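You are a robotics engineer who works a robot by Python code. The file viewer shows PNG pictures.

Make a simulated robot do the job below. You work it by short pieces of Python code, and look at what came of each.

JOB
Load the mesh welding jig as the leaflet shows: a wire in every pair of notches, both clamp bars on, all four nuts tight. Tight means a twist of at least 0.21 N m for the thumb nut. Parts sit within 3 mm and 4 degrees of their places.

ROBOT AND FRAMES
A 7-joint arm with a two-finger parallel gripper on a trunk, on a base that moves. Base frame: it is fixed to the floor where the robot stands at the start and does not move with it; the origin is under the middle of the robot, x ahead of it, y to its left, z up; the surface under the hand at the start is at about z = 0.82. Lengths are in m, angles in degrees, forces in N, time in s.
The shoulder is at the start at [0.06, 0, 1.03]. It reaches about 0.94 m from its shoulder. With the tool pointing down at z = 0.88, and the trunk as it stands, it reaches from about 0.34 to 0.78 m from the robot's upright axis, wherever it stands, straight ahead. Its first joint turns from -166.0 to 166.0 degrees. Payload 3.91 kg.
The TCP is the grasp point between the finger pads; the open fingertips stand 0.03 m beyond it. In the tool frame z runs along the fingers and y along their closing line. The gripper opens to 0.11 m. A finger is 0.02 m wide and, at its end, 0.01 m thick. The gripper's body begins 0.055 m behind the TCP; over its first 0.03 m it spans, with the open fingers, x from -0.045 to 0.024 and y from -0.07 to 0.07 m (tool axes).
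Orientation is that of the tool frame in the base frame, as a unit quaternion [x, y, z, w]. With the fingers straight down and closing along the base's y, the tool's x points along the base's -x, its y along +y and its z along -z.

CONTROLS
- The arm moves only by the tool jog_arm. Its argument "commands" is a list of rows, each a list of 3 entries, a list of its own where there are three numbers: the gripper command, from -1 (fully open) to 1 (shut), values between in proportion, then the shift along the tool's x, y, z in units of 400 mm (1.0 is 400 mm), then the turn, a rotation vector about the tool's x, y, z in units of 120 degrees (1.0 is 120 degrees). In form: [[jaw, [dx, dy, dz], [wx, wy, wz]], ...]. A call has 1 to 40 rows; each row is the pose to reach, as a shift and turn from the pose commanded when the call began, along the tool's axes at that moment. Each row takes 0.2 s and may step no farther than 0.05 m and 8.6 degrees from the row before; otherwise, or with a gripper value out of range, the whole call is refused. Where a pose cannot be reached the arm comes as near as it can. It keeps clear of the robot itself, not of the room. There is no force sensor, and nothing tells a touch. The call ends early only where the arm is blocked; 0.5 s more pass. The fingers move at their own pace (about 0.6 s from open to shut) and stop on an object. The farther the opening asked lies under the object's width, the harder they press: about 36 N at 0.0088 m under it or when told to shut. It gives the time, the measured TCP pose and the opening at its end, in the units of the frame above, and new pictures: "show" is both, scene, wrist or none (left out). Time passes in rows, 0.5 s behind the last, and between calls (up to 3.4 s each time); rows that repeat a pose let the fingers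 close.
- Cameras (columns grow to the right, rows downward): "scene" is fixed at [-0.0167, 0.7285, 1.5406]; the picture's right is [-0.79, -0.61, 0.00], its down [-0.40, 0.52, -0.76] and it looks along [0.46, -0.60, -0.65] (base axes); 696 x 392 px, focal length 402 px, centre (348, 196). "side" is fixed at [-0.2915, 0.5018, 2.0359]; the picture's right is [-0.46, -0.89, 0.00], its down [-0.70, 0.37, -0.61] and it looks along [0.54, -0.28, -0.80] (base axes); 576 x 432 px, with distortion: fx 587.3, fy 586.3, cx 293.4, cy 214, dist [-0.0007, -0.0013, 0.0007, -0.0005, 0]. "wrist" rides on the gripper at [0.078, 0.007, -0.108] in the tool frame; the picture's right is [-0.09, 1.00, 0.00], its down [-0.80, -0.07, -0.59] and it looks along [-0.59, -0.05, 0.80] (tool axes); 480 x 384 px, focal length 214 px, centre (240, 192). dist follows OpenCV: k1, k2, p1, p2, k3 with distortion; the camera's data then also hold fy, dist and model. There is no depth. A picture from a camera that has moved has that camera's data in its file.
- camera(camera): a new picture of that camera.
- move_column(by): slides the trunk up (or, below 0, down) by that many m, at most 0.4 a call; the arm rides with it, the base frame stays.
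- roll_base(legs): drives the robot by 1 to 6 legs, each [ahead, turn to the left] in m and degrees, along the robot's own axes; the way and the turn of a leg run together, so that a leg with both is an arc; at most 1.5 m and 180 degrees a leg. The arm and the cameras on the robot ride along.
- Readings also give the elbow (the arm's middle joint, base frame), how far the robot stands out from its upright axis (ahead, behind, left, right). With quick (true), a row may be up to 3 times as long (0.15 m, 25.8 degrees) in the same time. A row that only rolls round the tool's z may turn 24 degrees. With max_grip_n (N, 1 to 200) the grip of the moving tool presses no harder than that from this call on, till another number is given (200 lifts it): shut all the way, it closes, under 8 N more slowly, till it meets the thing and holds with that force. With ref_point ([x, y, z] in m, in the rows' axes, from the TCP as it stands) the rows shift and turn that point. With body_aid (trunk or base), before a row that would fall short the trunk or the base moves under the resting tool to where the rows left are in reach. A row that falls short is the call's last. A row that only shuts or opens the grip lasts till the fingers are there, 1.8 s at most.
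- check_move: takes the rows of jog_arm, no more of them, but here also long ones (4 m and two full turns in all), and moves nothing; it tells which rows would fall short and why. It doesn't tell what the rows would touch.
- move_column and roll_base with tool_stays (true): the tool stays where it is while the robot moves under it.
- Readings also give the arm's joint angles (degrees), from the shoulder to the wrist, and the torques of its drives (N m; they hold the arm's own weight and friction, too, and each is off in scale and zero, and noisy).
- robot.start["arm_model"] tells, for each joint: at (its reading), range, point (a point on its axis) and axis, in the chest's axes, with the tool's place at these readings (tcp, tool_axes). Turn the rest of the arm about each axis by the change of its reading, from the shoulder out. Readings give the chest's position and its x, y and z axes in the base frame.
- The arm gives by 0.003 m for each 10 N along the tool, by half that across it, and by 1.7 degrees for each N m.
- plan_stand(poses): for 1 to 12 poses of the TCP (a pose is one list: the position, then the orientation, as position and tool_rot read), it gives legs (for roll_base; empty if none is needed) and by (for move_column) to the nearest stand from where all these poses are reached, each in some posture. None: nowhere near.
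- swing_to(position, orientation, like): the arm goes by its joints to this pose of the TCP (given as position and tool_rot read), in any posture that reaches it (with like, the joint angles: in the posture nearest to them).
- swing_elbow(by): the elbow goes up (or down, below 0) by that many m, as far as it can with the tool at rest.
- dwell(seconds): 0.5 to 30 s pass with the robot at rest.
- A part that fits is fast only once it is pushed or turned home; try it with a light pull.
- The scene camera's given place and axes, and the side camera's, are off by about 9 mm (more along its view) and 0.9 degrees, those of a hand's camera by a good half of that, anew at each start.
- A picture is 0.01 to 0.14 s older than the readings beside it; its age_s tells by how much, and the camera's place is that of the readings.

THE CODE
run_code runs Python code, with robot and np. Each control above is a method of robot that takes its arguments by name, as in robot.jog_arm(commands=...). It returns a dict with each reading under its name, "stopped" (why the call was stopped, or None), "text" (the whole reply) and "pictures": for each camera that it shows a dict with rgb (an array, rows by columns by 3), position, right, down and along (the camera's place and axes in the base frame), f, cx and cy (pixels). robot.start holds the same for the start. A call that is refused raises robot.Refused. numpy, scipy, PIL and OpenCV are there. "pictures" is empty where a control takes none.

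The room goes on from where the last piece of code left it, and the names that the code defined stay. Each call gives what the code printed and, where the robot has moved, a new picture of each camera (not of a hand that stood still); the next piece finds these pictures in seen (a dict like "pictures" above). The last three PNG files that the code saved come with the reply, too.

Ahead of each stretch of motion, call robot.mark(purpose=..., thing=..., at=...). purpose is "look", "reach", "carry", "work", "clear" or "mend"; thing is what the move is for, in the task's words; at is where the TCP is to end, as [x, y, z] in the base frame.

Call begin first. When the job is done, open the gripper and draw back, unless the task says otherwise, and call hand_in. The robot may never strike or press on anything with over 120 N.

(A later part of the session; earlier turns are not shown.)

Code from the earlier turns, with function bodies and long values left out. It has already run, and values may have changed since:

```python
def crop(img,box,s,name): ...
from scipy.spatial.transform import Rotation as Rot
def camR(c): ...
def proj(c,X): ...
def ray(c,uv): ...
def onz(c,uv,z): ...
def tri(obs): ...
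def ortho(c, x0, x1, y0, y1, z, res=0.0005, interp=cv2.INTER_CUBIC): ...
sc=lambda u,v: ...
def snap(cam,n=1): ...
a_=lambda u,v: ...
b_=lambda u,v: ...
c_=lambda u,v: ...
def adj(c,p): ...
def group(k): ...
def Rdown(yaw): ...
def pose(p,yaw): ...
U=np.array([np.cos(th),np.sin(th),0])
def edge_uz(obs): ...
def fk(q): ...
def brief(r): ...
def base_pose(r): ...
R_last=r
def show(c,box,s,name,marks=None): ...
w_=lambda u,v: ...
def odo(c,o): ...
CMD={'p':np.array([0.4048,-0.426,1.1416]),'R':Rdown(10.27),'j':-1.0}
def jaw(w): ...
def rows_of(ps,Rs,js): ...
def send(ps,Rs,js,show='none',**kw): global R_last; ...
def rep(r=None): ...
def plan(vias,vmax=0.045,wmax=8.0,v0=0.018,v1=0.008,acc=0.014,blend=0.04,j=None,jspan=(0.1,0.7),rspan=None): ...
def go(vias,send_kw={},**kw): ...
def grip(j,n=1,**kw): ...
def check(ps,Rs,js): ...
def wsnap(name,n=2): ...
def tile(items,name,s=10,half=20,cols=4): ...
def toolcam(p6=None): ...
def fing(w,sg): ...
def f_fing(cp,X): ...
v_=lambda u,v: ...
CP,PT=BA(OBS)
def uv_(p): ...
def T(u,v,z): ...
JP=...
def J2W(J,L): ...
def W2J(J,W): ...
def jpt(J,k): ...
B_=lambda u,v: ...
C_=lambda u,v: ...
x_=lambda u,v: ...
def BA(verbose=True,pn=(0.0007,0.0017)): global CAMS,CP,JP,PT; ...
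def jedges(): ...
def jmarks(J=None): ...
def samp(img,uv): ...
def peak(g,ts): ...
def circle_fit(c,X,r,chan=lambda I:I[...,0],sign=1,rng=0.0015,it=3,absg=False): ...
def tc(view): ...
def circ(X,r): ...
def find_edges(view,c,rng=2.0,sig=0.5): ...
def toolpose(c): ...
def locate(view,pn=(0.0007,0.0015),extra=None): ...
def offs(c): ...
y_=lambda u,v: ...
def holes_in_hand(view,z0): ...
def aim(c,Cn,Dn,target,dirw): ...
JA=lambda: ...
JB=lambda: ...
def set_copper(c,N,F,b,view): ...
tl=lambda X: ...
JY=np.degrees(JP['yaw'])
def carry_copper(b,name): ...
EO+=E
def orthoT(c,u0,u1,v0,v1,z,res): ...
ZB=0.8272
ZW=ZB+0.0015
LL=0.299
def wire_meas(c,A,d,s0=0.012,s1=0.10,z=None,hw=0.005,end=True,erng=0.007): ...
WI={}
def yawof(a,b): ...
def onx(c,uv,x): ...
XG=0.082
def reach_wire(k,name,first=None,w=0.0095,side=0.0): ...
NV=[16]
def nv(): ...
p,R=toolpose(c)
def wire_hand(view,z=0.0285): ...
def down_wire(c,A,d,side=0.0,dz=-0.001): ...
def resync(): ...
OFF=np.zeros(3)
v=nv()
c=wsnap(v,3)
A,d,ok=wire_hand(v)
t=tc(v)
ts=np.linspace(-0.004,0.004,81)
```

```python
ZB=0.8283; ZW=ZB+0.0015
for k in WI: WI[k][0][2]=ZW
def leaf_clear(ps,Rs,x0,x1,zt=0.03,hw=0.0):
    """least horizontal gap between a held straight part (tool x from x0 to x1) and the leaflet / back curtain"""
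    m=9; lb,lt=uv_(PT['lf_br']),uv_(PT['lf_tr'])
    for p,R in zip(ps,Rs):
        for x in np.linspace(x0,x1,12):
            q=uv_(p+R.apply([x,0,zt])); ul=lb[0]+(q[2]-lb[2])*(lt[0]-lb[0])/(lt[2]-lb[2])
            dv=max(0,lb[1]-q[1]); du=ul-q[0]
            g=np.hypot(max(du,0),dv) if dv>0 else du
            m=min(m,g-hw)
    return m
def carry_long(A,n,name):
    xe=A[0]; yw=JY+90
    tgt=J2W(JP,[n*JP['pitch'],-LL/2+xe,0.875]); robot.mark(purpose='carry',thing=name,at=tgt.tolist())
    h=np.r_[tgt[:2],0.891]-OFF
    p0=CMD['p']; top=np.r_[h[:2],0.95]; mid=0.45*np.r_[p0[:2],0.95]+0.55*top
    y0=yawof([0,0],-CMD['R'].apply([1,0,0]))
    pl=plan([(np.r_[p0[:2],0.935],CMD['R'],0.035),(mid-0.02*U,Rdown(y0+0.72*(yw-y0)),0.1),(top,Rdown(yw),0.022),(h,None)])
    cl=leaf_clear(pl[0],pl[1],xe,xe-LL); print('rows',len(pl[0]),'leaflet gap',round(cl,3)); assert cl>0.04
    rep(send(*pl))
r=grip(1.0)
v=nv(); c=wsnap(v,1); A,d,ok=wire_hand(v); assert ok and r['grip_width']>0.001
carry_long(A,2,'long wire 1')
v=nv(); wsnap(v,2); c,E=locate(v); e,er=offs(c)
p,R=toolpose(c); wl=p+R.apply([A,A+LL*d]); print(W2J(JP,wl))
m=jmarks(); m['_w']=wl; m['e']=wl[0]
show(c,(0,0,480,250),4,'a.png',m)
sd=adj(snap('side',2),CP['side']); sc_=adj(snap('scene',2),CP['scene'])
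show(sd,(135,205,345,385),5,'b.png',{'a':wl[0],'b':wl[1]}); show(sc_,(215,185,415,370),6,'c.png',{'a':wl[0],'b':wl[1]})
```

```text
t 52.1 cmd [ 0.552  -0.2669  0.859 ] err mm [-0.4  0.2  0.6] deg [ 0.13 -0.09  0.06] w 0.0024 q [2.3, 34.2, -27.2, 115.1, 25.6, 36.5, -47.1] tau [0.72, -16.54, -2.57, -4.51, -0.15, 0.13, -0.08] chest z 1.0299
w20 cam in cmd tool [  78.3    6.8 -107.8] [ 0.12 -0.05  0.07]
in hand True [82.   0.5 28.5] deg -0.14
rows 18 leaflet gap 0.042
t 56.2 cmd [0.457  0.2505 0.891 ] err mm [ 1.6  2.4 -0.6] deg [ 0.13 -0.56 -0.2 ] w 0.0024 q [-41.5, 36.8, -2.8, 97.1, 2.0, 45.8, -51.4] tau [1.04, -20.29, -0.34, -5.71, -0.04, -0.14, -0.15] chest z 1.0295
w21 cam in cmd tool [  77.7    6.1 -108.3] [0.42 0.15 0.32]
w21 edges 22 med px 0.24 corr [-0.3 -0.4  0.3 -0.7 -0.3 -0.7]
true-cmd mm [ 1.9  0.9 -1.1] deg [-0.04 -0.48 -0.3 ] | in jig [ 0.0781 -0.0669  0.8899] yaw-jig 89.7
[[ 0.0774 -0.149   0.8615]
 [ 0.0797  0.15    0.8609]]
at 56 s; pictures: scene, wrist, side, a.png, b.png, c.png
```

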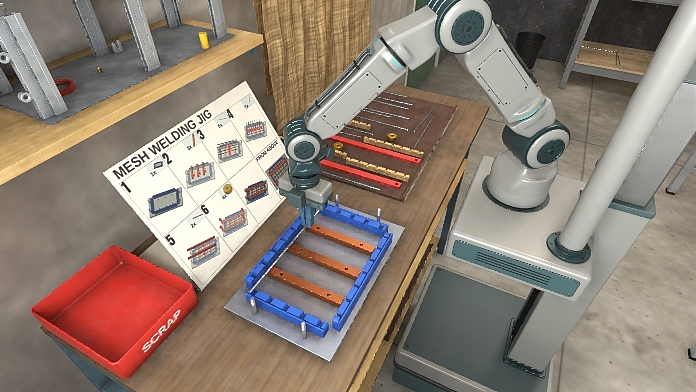

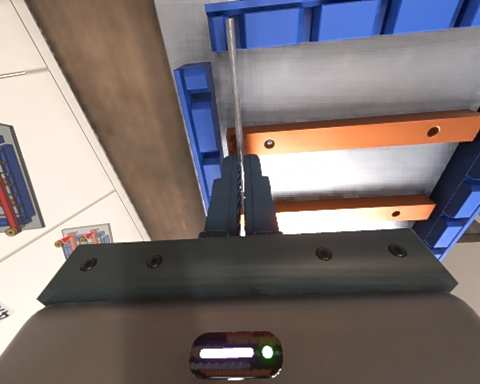

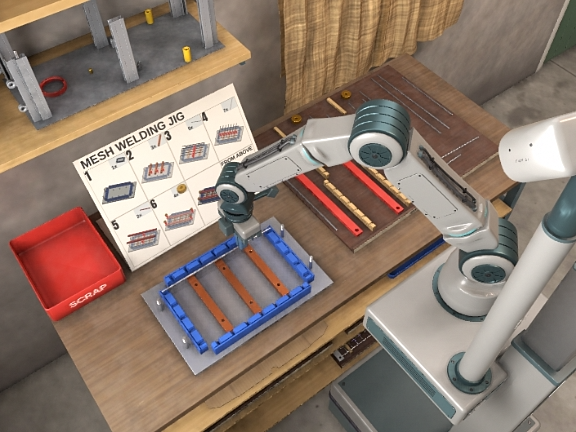

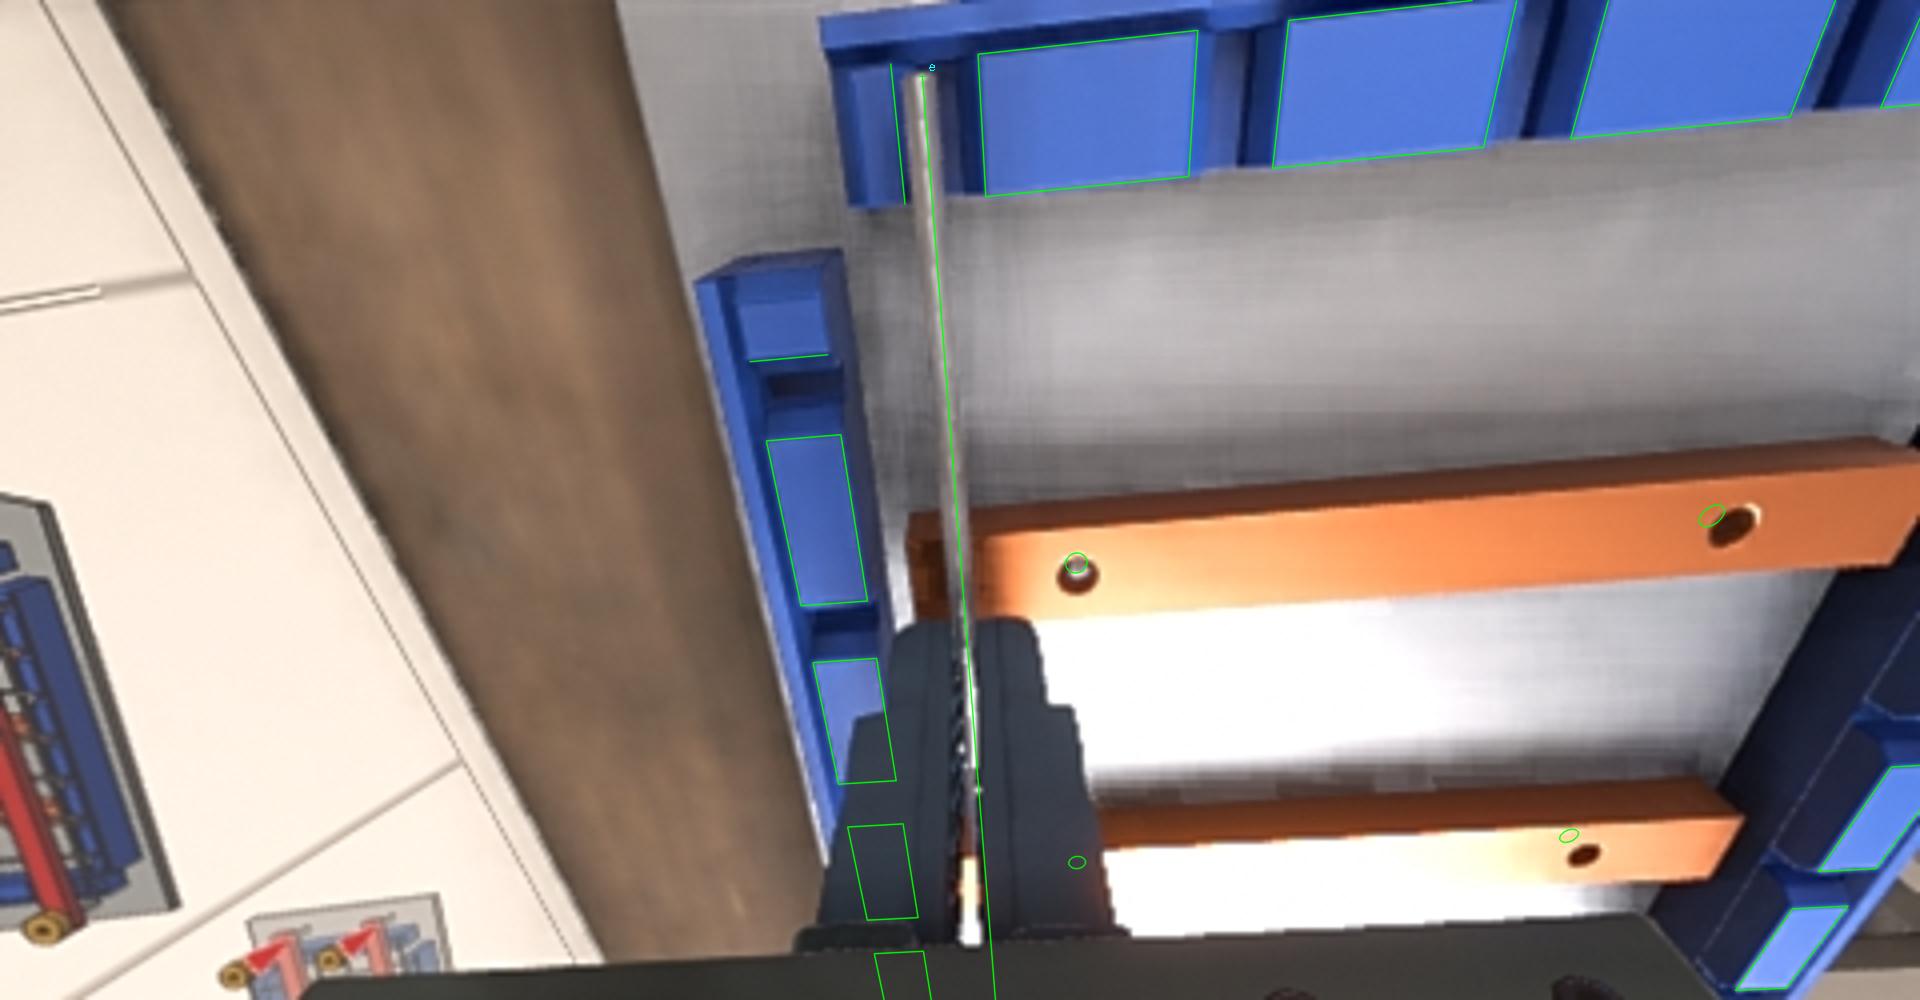

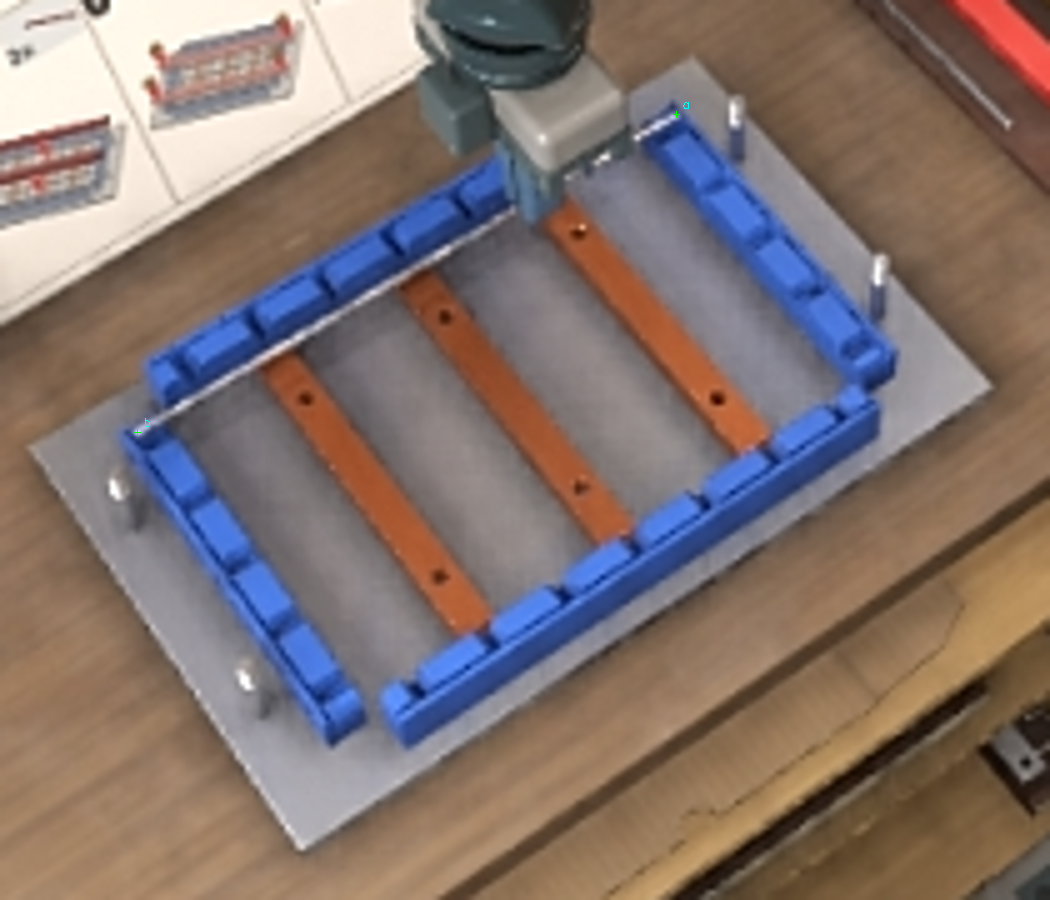

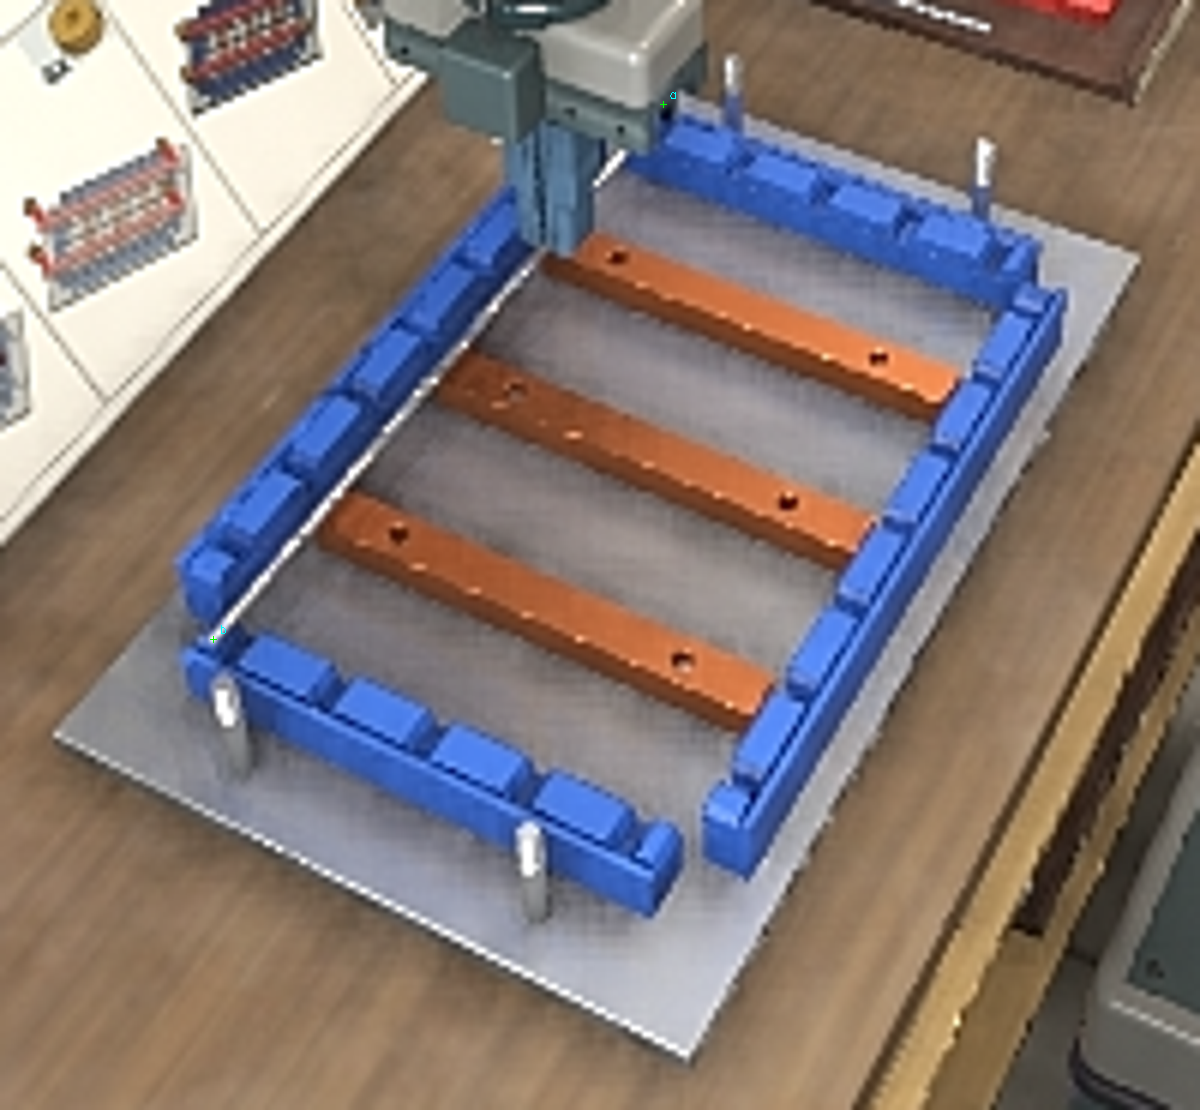

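```python
EO+=E
def aim2(c,Cn,Dn,target,dirw):
    """as aim, and also sets the tool upright"""
    p,R=toolpose(c); y=yawof([0,0],dirw)-yawof([0,0],Rdown(0).apply(Dn)); Rn=Rdown(y)
    pn=np.array(target)-Rn.apply(Cn); dR=Rn*R.inv()
    print('shift mm',((pn-p)*1000).round(1),'turn',np.degrees(dR.as_rotvec()).round(2))
    return c['cmd'][0]+(pn-p),dR*c['cmd'][1]
def set_wire(c,A,L,target,dirw,zt):
    Cn=np.array([A[0]-L/2,0.0002,0.0285]); gc,Rg=aim2(c,Cn,[-1,0,0],np.r_[target[:2],zt-0.0285],dirw)
    gc[2]=0.5*(gc[2]+zt)
    go([(np.r_[gc[:2],CMD['p'][2]-0.005],Rg,0.002),(gc,None)],v0=0.006,v1=0.004,vmax=0.008,wmax=4)
    v=nv(); wsnap(v,1); c,E=locate(v); offs(c); p,R=toolpose(c)
    wl=p+R.apply([[A[0],0.0002,0.0285],[A[0]-L,0.0002,0.0285]]); print('ends in jig',W2J(JP,wl).round(4).tolist())
    return c,wl
c,wl=set_wire(c,A,LL,J2W(JP,[2*JP['pitch'],0,0]),JB(),0.8752)
show(c,(140,0,340,200),5,'a.png',{'e':wl[0]})
sd=adj(snap('side',2),CP['side']); sc_=adj(snap('scene',2),CP['scene'])
tile([(sd,proj(sd,wl[1]),[proj(sd,wl[1])]),(sc_,proj(sc_,wl[1]),[proj(sc_,wl[1])])],'b.png',s=14,half=18,cols=2)
```

```text
shift mm [ -1.7  -0.9 -14.7] turn [0.04 0.48 0.3 ]
t 57.0 cmd [0.4553 0.2496 0.8758] err mm [ 1.5 -0.4  2.1] deg [ 0.2  -0.37 -0.18] w 0.0024 q [-40.9, 37.8, -2.2, 97.8, 2.3, 44.3, -52.0] tau [-0.53, -17.58, 0.13, -3.83, -0.02, 0.37, -0.06] chest z 1.0296
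w22 cam in cmd tool [  77.7    7.6 -110.2] [ 0.5  -0.08  0.19]
w22 edges 22 med px 0.21 corr [-1.3 -1.1 -0.6 -1.   0.3  0.6]
true-cmd mm [1.4 0.1 1.5] deg [ 0.21 -0.44 -0.2 ] | in jig [ 0.0756 -0.0682  0.8773] yaw-jig 90.09
ends in jig [[0.0755, -0.1501, 0.8484], [0.0751, 0.1489, 0.8498]]
at 57 s; pictures: scene, wrist, side, a.png, b.png
```

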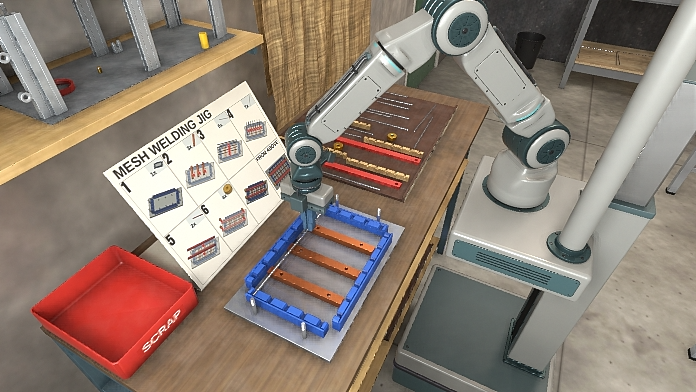

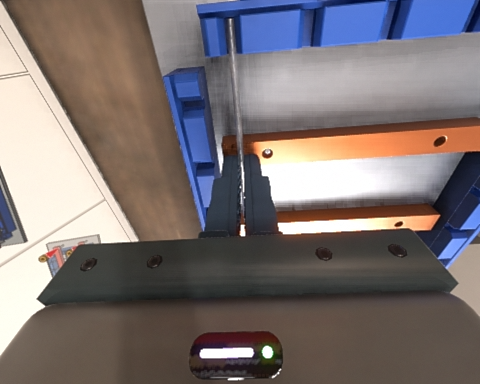

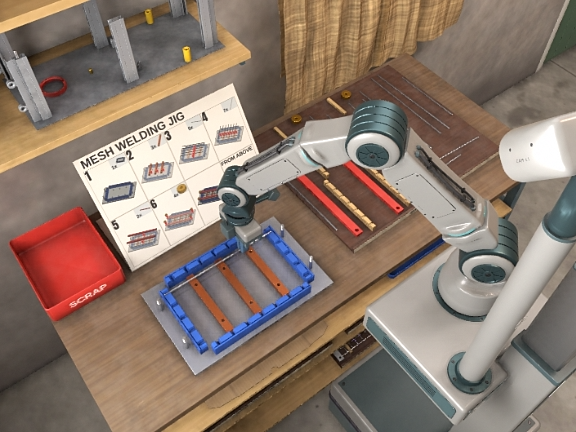

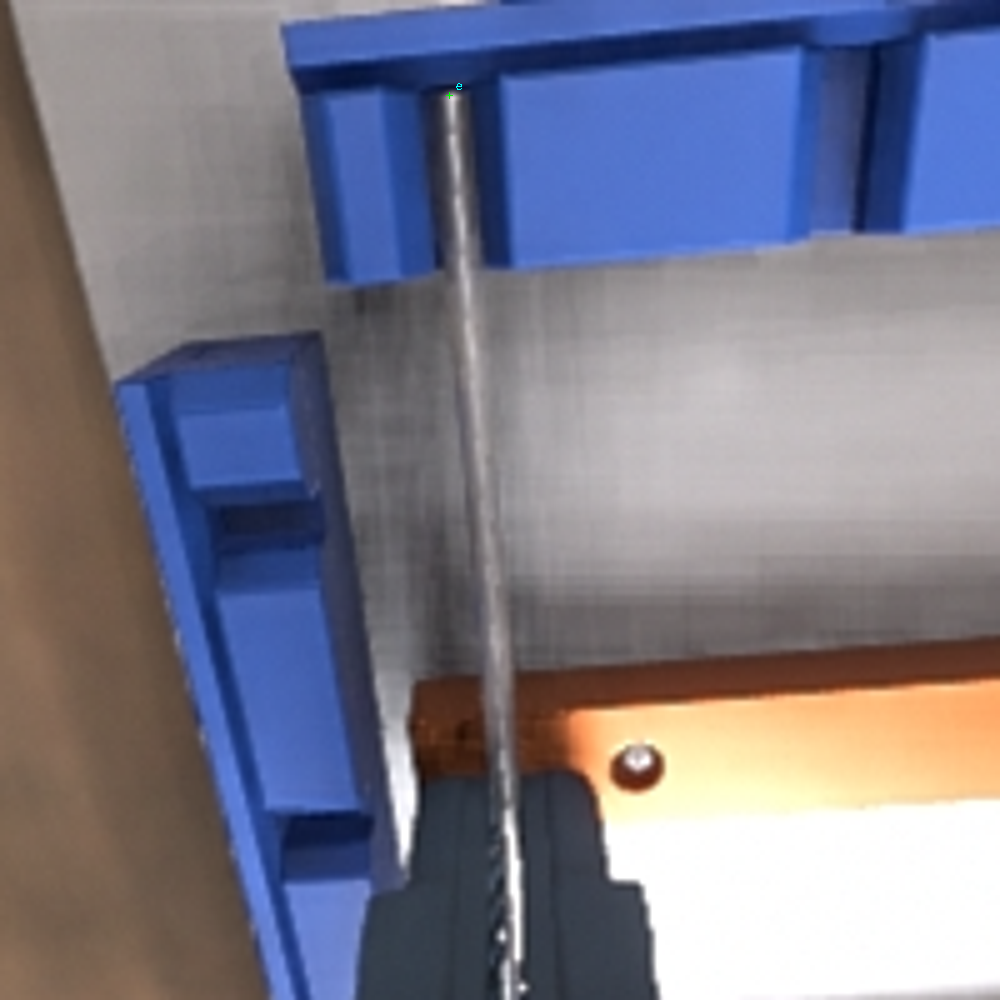

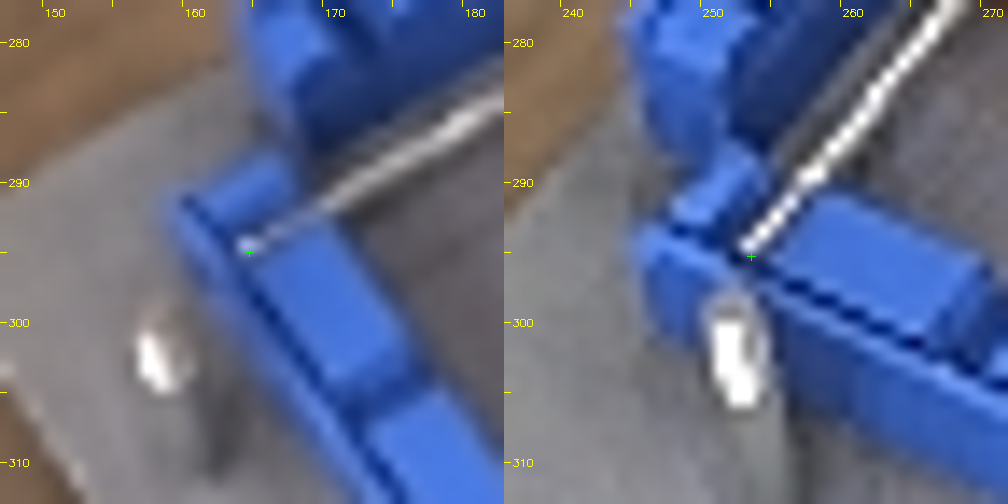

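```python
EO+=E
def release(name,w=0.0095):
    robot.mark(purpose='clear',thing=name,at=(CMD['p']+[0,0,0.06]).tolist()); grip(jaw(w))
def pick_wire(k,name,side=0.0,w=0.0095):
    reach_wire(k,name,side=side,w=w)
    v=nv(); c=wsnap(v,1); A,d,ok=wire_meas(c,*WI[k]); print('hover',ok,((A-WI[k][0])*1000).round(1),round(yawof([0,0],d)-yawof([0,0],WI[k][1]),2))
    assert ok and np.linalg.norm(A-WI[k][0])<0.005
    n=np.array([-d[1],d[0],0])
    gc,Rg=aim2(c,[XG,0,0.0285],[-1,0,0],A+side*n,d); gc[2]=ZB+0.03-0.0003
    go([(np.r_[gc[:2],ZB+0.048],Rg,0.004),(gc,None)],v0=0.012,v1=0.004,acc=0.008)
    v=nv(); c=wsnap(v,1); A,d,ok=wire_hand(v); zz=(toolpose(c)[0][2]+R_last['position'][2])/2; print('TCP z',round(zz,4))
    assert ok and abs(A[1])<0.003 and zz<0.8602
    r=grip(1.0)
    v=nv(); c=wsnap(v,1); A,d,ok=wire_hand(v); assert ok and 0.0012<r['grip_width']<0.004 and abs(A[1])<0.001
    return A,d
def hover_check(A,L):
    v=nv(); wsnap(v,1); c,E=locate(v); e,er=offs(c); EO.extend(E)
    p,R=toolpose(c); wl=p+R.apply([[A[0],0.0002,0.0285],[A[0]-L,0.0002,0.0285]]); print('ends in jig',W2J(JP,wl).round(4).tolist())
    m=jmarks(); m['_e']=wl[0]; show(c,(0,0,480,250),3,'a.png',m)
    sd=adj(snap('side',1),CP['side']); sc_=adj(snap('scene',1),CP['scene'])
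    show(sd,(135,205,345,385),4,'b.png',{'_a':wl[0],'_b':wl[1]}); show(sc_,(215,185,415,370),5,'c.png',{'_a':wl[0],'_b':wl[1]})
    return c
release('long wire 1')
A,d=pick_wire('L2','long wire 2')
carry_long(A,1,'long wire 2')
c=hover_check(A,LL)
```

```text
t 57.6 cmd [0.4553 0.2496 0.8758] err mm [-0.  -0.3  1.5] deg [ 0.13 -0.46 -0.18] w 0.0086 q [-41.0, 37.7, -2.3, 98.1, 2.2, 44.2, -51.9] tau [1.22, -16.91, -0.43, -4.94, -0.09, -0.15, -0.17] chest z 1.0291
t 61.2 cmd [ 0.5859 -0.2832  0.8903] err mm [-0.4  0.1 -1.9] deg [ 0.11  0.01 -0.05] w 0.0088 q [3.6, 34.8, -28.1, 107.0, 23.1, 43.7, -43.6] tau [0.36, -18.23, -2.73, -5.02, -0.08, -0.15, -0.11] chest z 1.0293
w23 cam in cmd tool [  79.2    6.6 -107.5] [0.01 0.05 0.12]
hover True [ 0.3 -0.4  0. ] -0.13
shift mm [  0.9  -0.4 -30.6] turn [ 0.02 -0.05 -0.01]
t 62.1 cmd [ 0.5868 -0.2835  0.858 ] err mm [-0.6  0.5  0.9] deg [ 0.11 -0.06 -0.05] w 0.0088 q [5.1, 37.8, -26.0, 107.5, 24.8, 40.2, -45.0] tau [1.49, -17.13, -2.66, -4.21, -0.1, -0.01, -0.14] chest z 1.0294
w24 cam in cmd tool [  79.3    7.5 -109.2] [ 0.11 -0.09 -0.03]
in hand True [81.8 -0.3 28.5] deg -0.08
TCP z 0.8587
t 62.7 cmd [ 0.5868 -0.2835  0.858 ] err mm [-0.6  0.1  0.9] deg [ 0.11 -0.06 -0.05] w 0.0026 q [5.1, 37.8, -26.0, 107.5, 24.8, 40.1, -45.0] tau [0.59, -16.72, -2.2, -4.08, 0.01, -0.03, -0.13] chest z 1.0294
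w25 cam in cmd tool [  79.5    7.3 -109.2] [ 0.14 -0.11 -0.  ]
in hand True [81.7  0.5 28.5] deg -0.07
rows 18 leaflet gap 0.038
Traceback (most recent call last):
  File "code39", line 26, in <module>
    carry_long(A,1,'long wire 2')
    ~~~~~~~~~~^^^^^^^^^^^^^^^^^^^
  File "code37", line 21, in carry_long
    cl=leaf_clear(pl[0],pl[1],xe,xe-LL); print('rows',len(pl[0]),'leaflet gap',round(cl,3)); assert cl>0.04
                                                                                                    ^^^^^^^
AssertionError
at 63 s; pictures: scene, wrist, side
```

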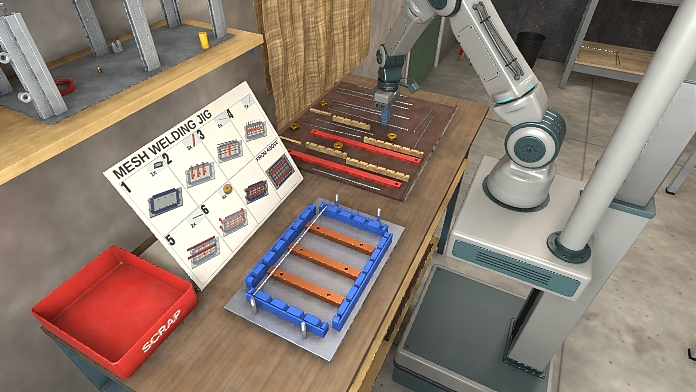

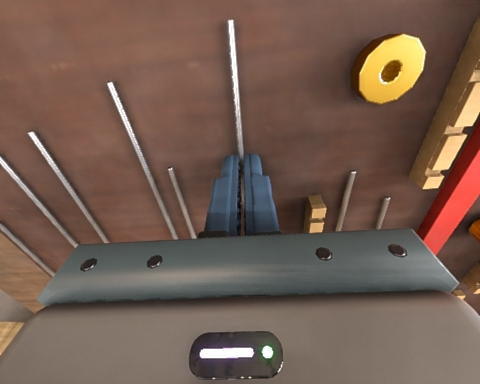

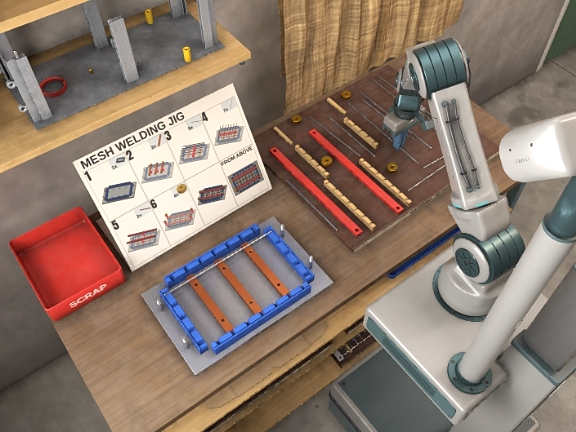

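```python
def carry_path(h,yw,x0,x1,hw=0.0,ztop=0.95,zt=0.03,need=0.06,bl=0.022):
    p0=CMD['p']; top=np.r_[h[:2],ztop]; mid=0.5*np.r_[p0[:2],ztop]+0.5*top
    y0=yawof([0,0],-CMD['R'].apply([1,0,0]))
    for inw in (0,0.02,0.04,0.06,0.08):
        pl=plan([(np.r_[p0[:2],ztop-0.015],CMD['R'],0.035),(mid-inw*U,Rdown(y0+0.68*(yw-y0)),0.15),(top,Rdown(yw),bl),(h,None)])
        cl=leaf_clear(pl[0],pl[1],x0,x1,zt,hw)
        if cl>need: break
    print('rows',len(pl[0]),'inward',inw,'leaflet gap',round(cl,3)); assert cl>0.04
    return pl
OFFJ=np.array([0.0012,0.0005,0])
def carry_long(A,n,name):
    xe=A[0]; tgt=J2W(JP,[n*JP['pitch'],-LL/2+xe,0.877]); robot.mark(purpose='carry',thing=name,at=tgt.tolist())
    rep(send(*carry_path(np.r_[tgt[:2],0.892]-OFFJ,JY+90,xe,xe-LL)))
A,d,ok=wire_hand('w25')
carry_long(A,1,'long wire 2')
c=hover_check(A,LL)
```

```text
in hand True [81.7  0.5 28.5] deg -0.07
rows 19 inward 0.08 leaflet gap 0.072
t 67.0 cmd [0.4184 0.2432 0.892 ] err mm [ 0.4 -0.   1. ] deg [ 0.25 -0.06 -0.29] w 0.0026 q [-42.7, 33.0, -0.7, 103.8, 0.5, 42.9, -47.5] tau [1.01, -18.98, -0.33, -5.46, -0.08, 0.07, -0.09] chest z 1.0295
w26 cam in cmd tool [  77.9    7.7 -109.6] [ 0.37 -0.05  0.17]
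w26 edges 38 med px 0.25 corr [-0.8 -0.6 -0.5 -1.  -2.6  1. ]
true-cmd mm [0.9 0.3 1. ] deg [ 0.17 -0.44 -0.3 ] | in jig [ 0.0377 -0.0679  0.893 ] yaw-jig 89.7
ends in jig [[0.0373, -0.1496, 0.8644], [0.0389, 0.1494, 0.8649]]
at 67 s; pictures: scene, wrist, side, a.png, b.png, c.png
```

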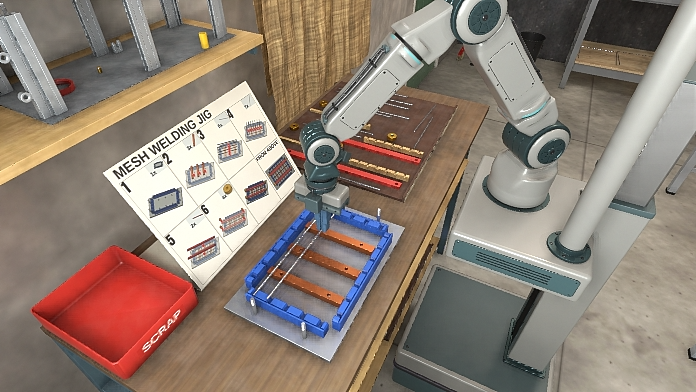

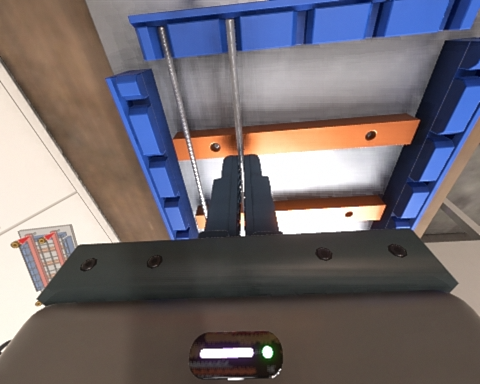

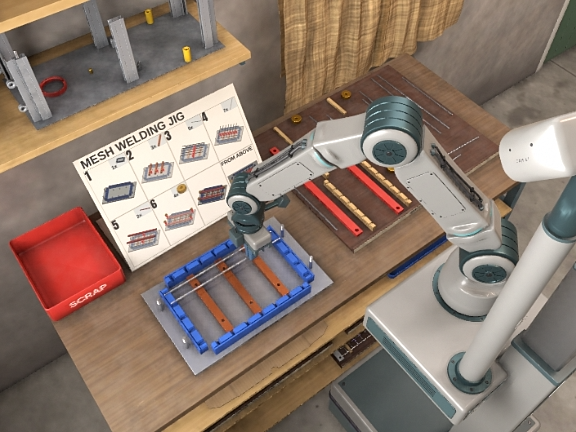

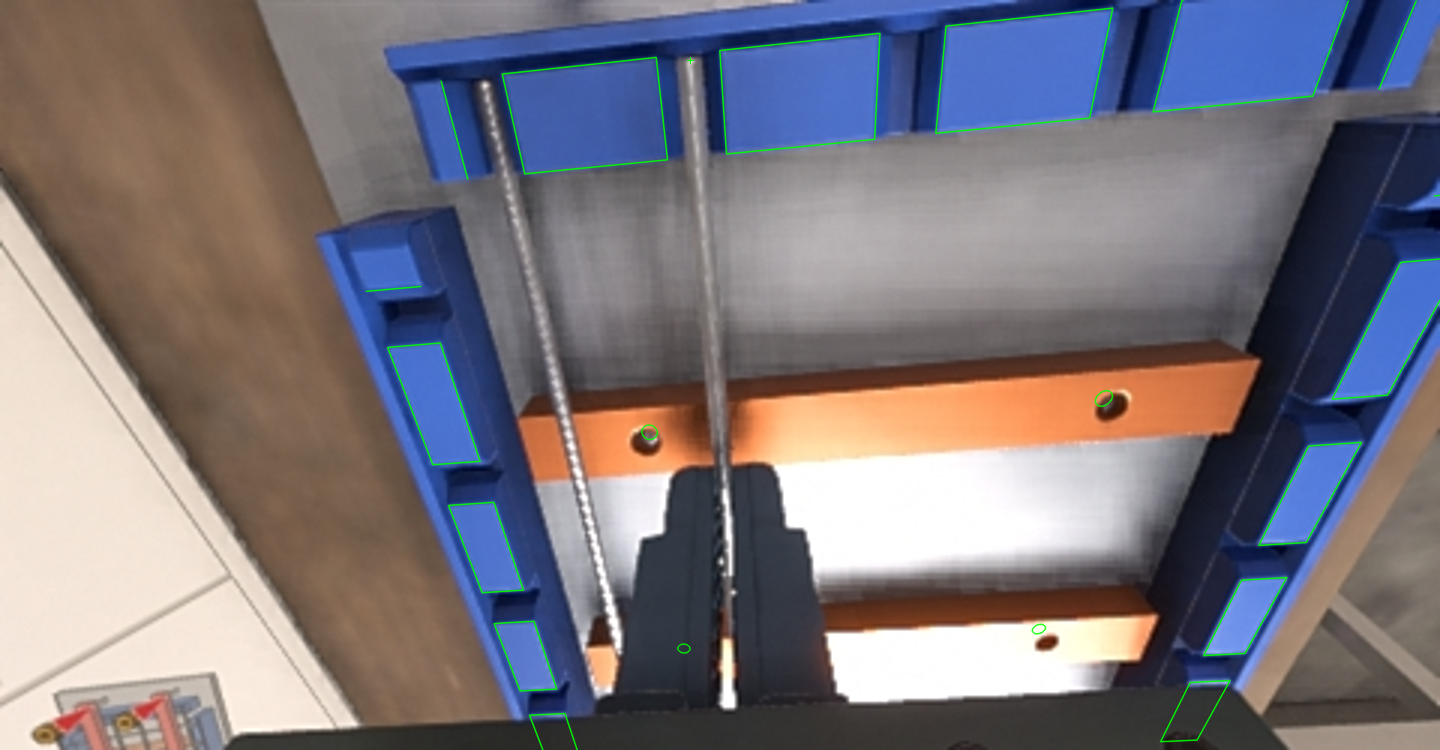

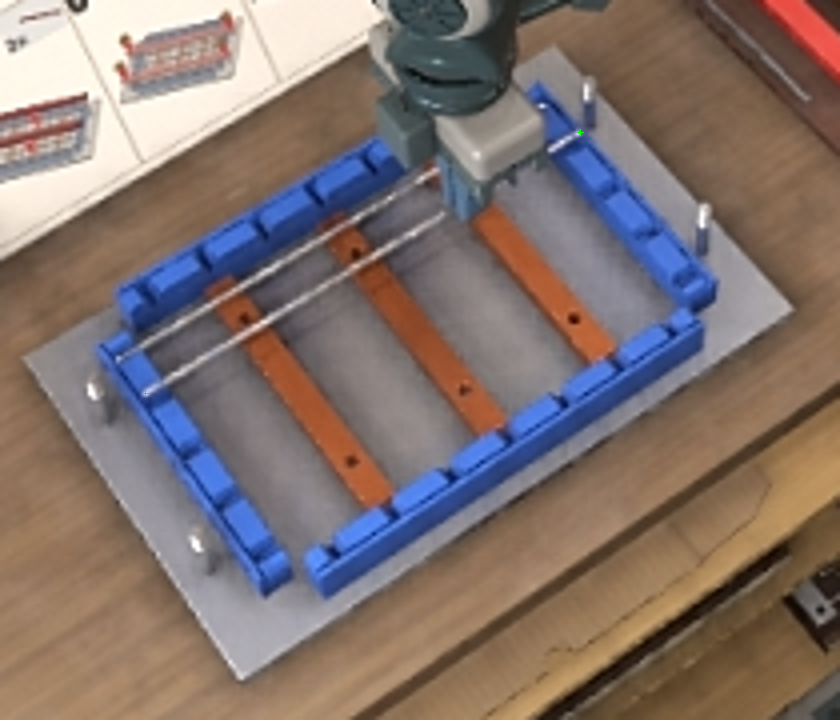

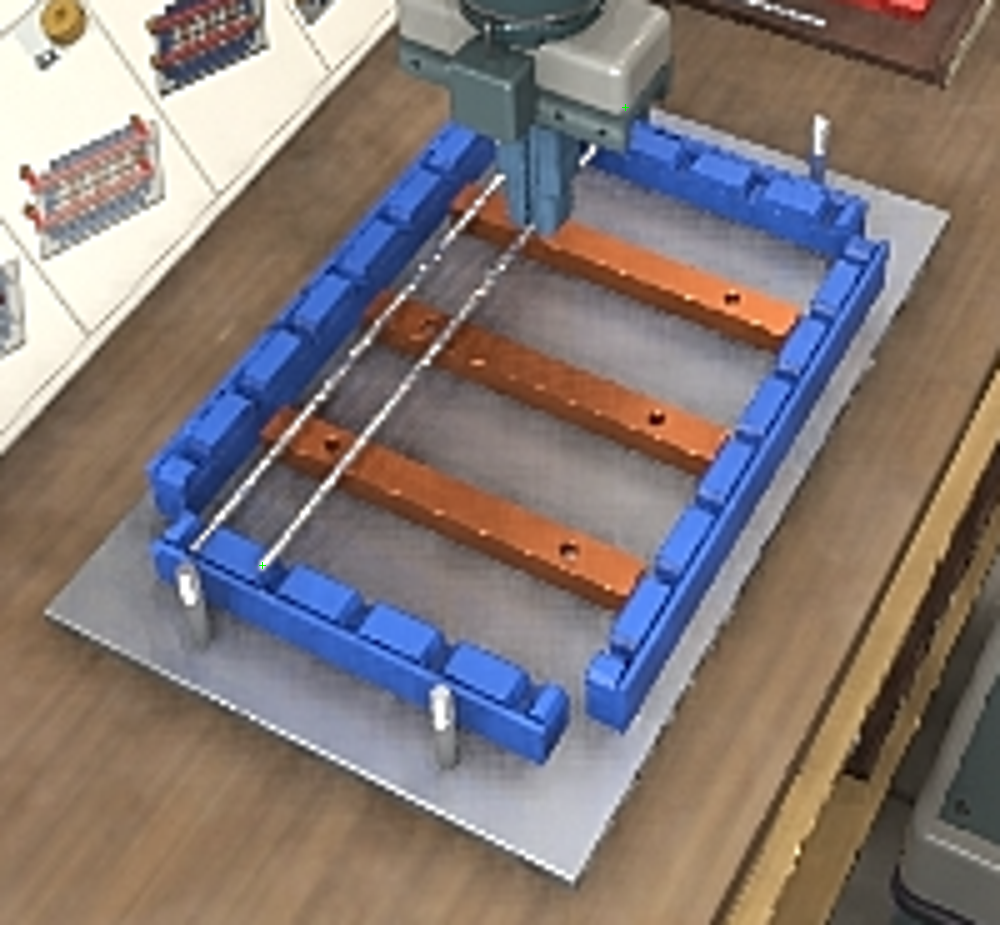

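```python
def lay(c,A,L,n,long=True):
    tg=J2W(JP,[n*JP['pitch'],0,0]) if long else J2W(JP,[0,n*JP['pitch'],0]); zt=0.8768 if long else ZS
    c,wl=set_wire(c,A,L,tg,JB() if long else JA(),zt); w=W2J(JP,wl); ax=0 if long else 1
    assert np.abs(w[:,ax]-n*JP['pitch']).max()<0.0025 and np.abs(w[:,1-ax]).max()<L/2+0.0025 and toolpose(c)[0][2]<zt+0.0025
    return c
lay(c,A,LL,1)
release('long wire 2')
A,d=pick_wire('L3','long wire 3',side=-0.0012,w=0.008)
carry_long(A,0,'long wire 3')
c=hover_check(A,LL)
```

```text
shift mm [  0.5   0.2 -16.2] turn [-0.17  0.44  0.3 ]
t 67.9 cmd [0.4189 0.2435 0.8763] err mm [1.4 2.1 2.2] deg [ 0.07 -0.2  -0.18] w 0.0026 q [-42.3, 34.8, -0.3, 103.7, 0.6, 41.7, -48.0] tau [0.52, -18.47, -0.37, -5.36, -0.2, 0.08, -0.17] chest z 1.0295
w27 cam in cmd tool [  76.8    6.7 -109.9] [0.34 0.06 0.12]
w27 edges 33 med px 0.22 corr [-0.3 -1.1 -0.5 -4.  -0.4 -0.2]
true-cmd mm [0.8 1.1 1.1] deg [ 0.23 -0.35 -0.13] | in jig [ 0.0383 -0.067   0.8774] yaw-jig 90.17
ends in jig [[0.0383, -0.1487, 0.8488], [0.0374, 0.1503, 0.8492]]
t 68.5 cmd [0.4189 0.2435 0.8763] err mm [1.4 1.9 2. ] deg [ 0.07 -0.2  -0.18] w 0.0088 q [-42.2, 34.8, -0.3, 103.8, 0.6, 41.6, -48.1] tau [1.12, -16.95, -1.19, -5.04, -0.38, -0.07, -0.09] chest z 1.0295
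t 72.6 cmd [ 0.6186 -0.3466  0.8903] err mm [-1.4  1.8  0.2] deg [ 0.02 -0.23  0.02] w 0.0089 q [11.6, 40.1, -26.9, 96.2, 23.0, 49.0, -49.2] tau [0.45, -20.12, -2.78, -5.33, -0.06, -0.16, -0.06] chest z 1.0294
w28 cam in cmd tool [  79.3    7.6 -109.4] [ 0.11 -0.15  0.05]
hover True [ 1.4 -0.8  0. ] 0.02
shift mm [  1.8  -1.5 -32.8] turn [0.07 0.17 0.07]
t 73.6 cmd [ 0.6204 -0.3481  0.858 ] err mm [-0.7  0.3  1. ] deg [-0.05 -0.4  -0.05] w 0.0091 q [13.0, 43.3, -25.2, 96.2, 24.3, 45.7, -50.3] tau [0.71, -19.05, -2.45, -4.44, -0.05, 0.24, -0.16] chest z 1.0294
w29 cam in cmd tool [  79.7    7.4 -108.4] [ 0.1  -0.28  0.27]
in hand True [82.5  2.1 28.5] deg 0.18
TCP z 0.8585
t 74.1 cmd [ 0.6204 -0.3481  0.858 ] err mm [-0.9  0.5  1. ] deg [-0.05 -0.4  -0.05] w 0.0026 q [13.0, 43.3, -25.2, 96.3, 24.4, 45.7, -50.3] tau [0.84, -18.22, -2.92, -4.93, -0.15, -0.06, -0.07] chest z 1.0294
w30 cam in cmd tool [  79.8    7.7 -108.3] [ 0.09 -0.29  0.27]
in hand True [82.4  0.3 28.5] deg 0.12
rows 19 inward 0.02 leaflet gap 0.06
t 78.4 cmd [0.3808 0.2375 0.892 ] err mm [-0.4  0.6  1.5] deg [ 0.03 -0.32  0.12] w 0.0026 q [-45.1, 30.0, 0.4, 109.6, -0.6, 40.3, -43.5] tau [1.35, -17.48, -0.1, -5.41, -0.04, -0.11, -0.18] chest z 1.0296
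w31 cam in cmd tool [  77.4    7.8 -109.6] [0.48 0.13 0.09]
w31 edges 39 med px 0.26 corr [-0.5 -0.7 -0.8 -0.5 -0.3 -0. ]
true-cmd mm [0.2 0.  1. ] deg [-0.01 -0.51 -0.1 ] | in jig [-0.001  -0.0674  0.893 ] yaw-jig 89.9
ends in jig [[-0.0011, -0.1498, 0.8646], [-0.0006, 0.1492, 0.8641]]
at 78 s; pictures: scene, wrist, side, a.png, b.png, c.png
```

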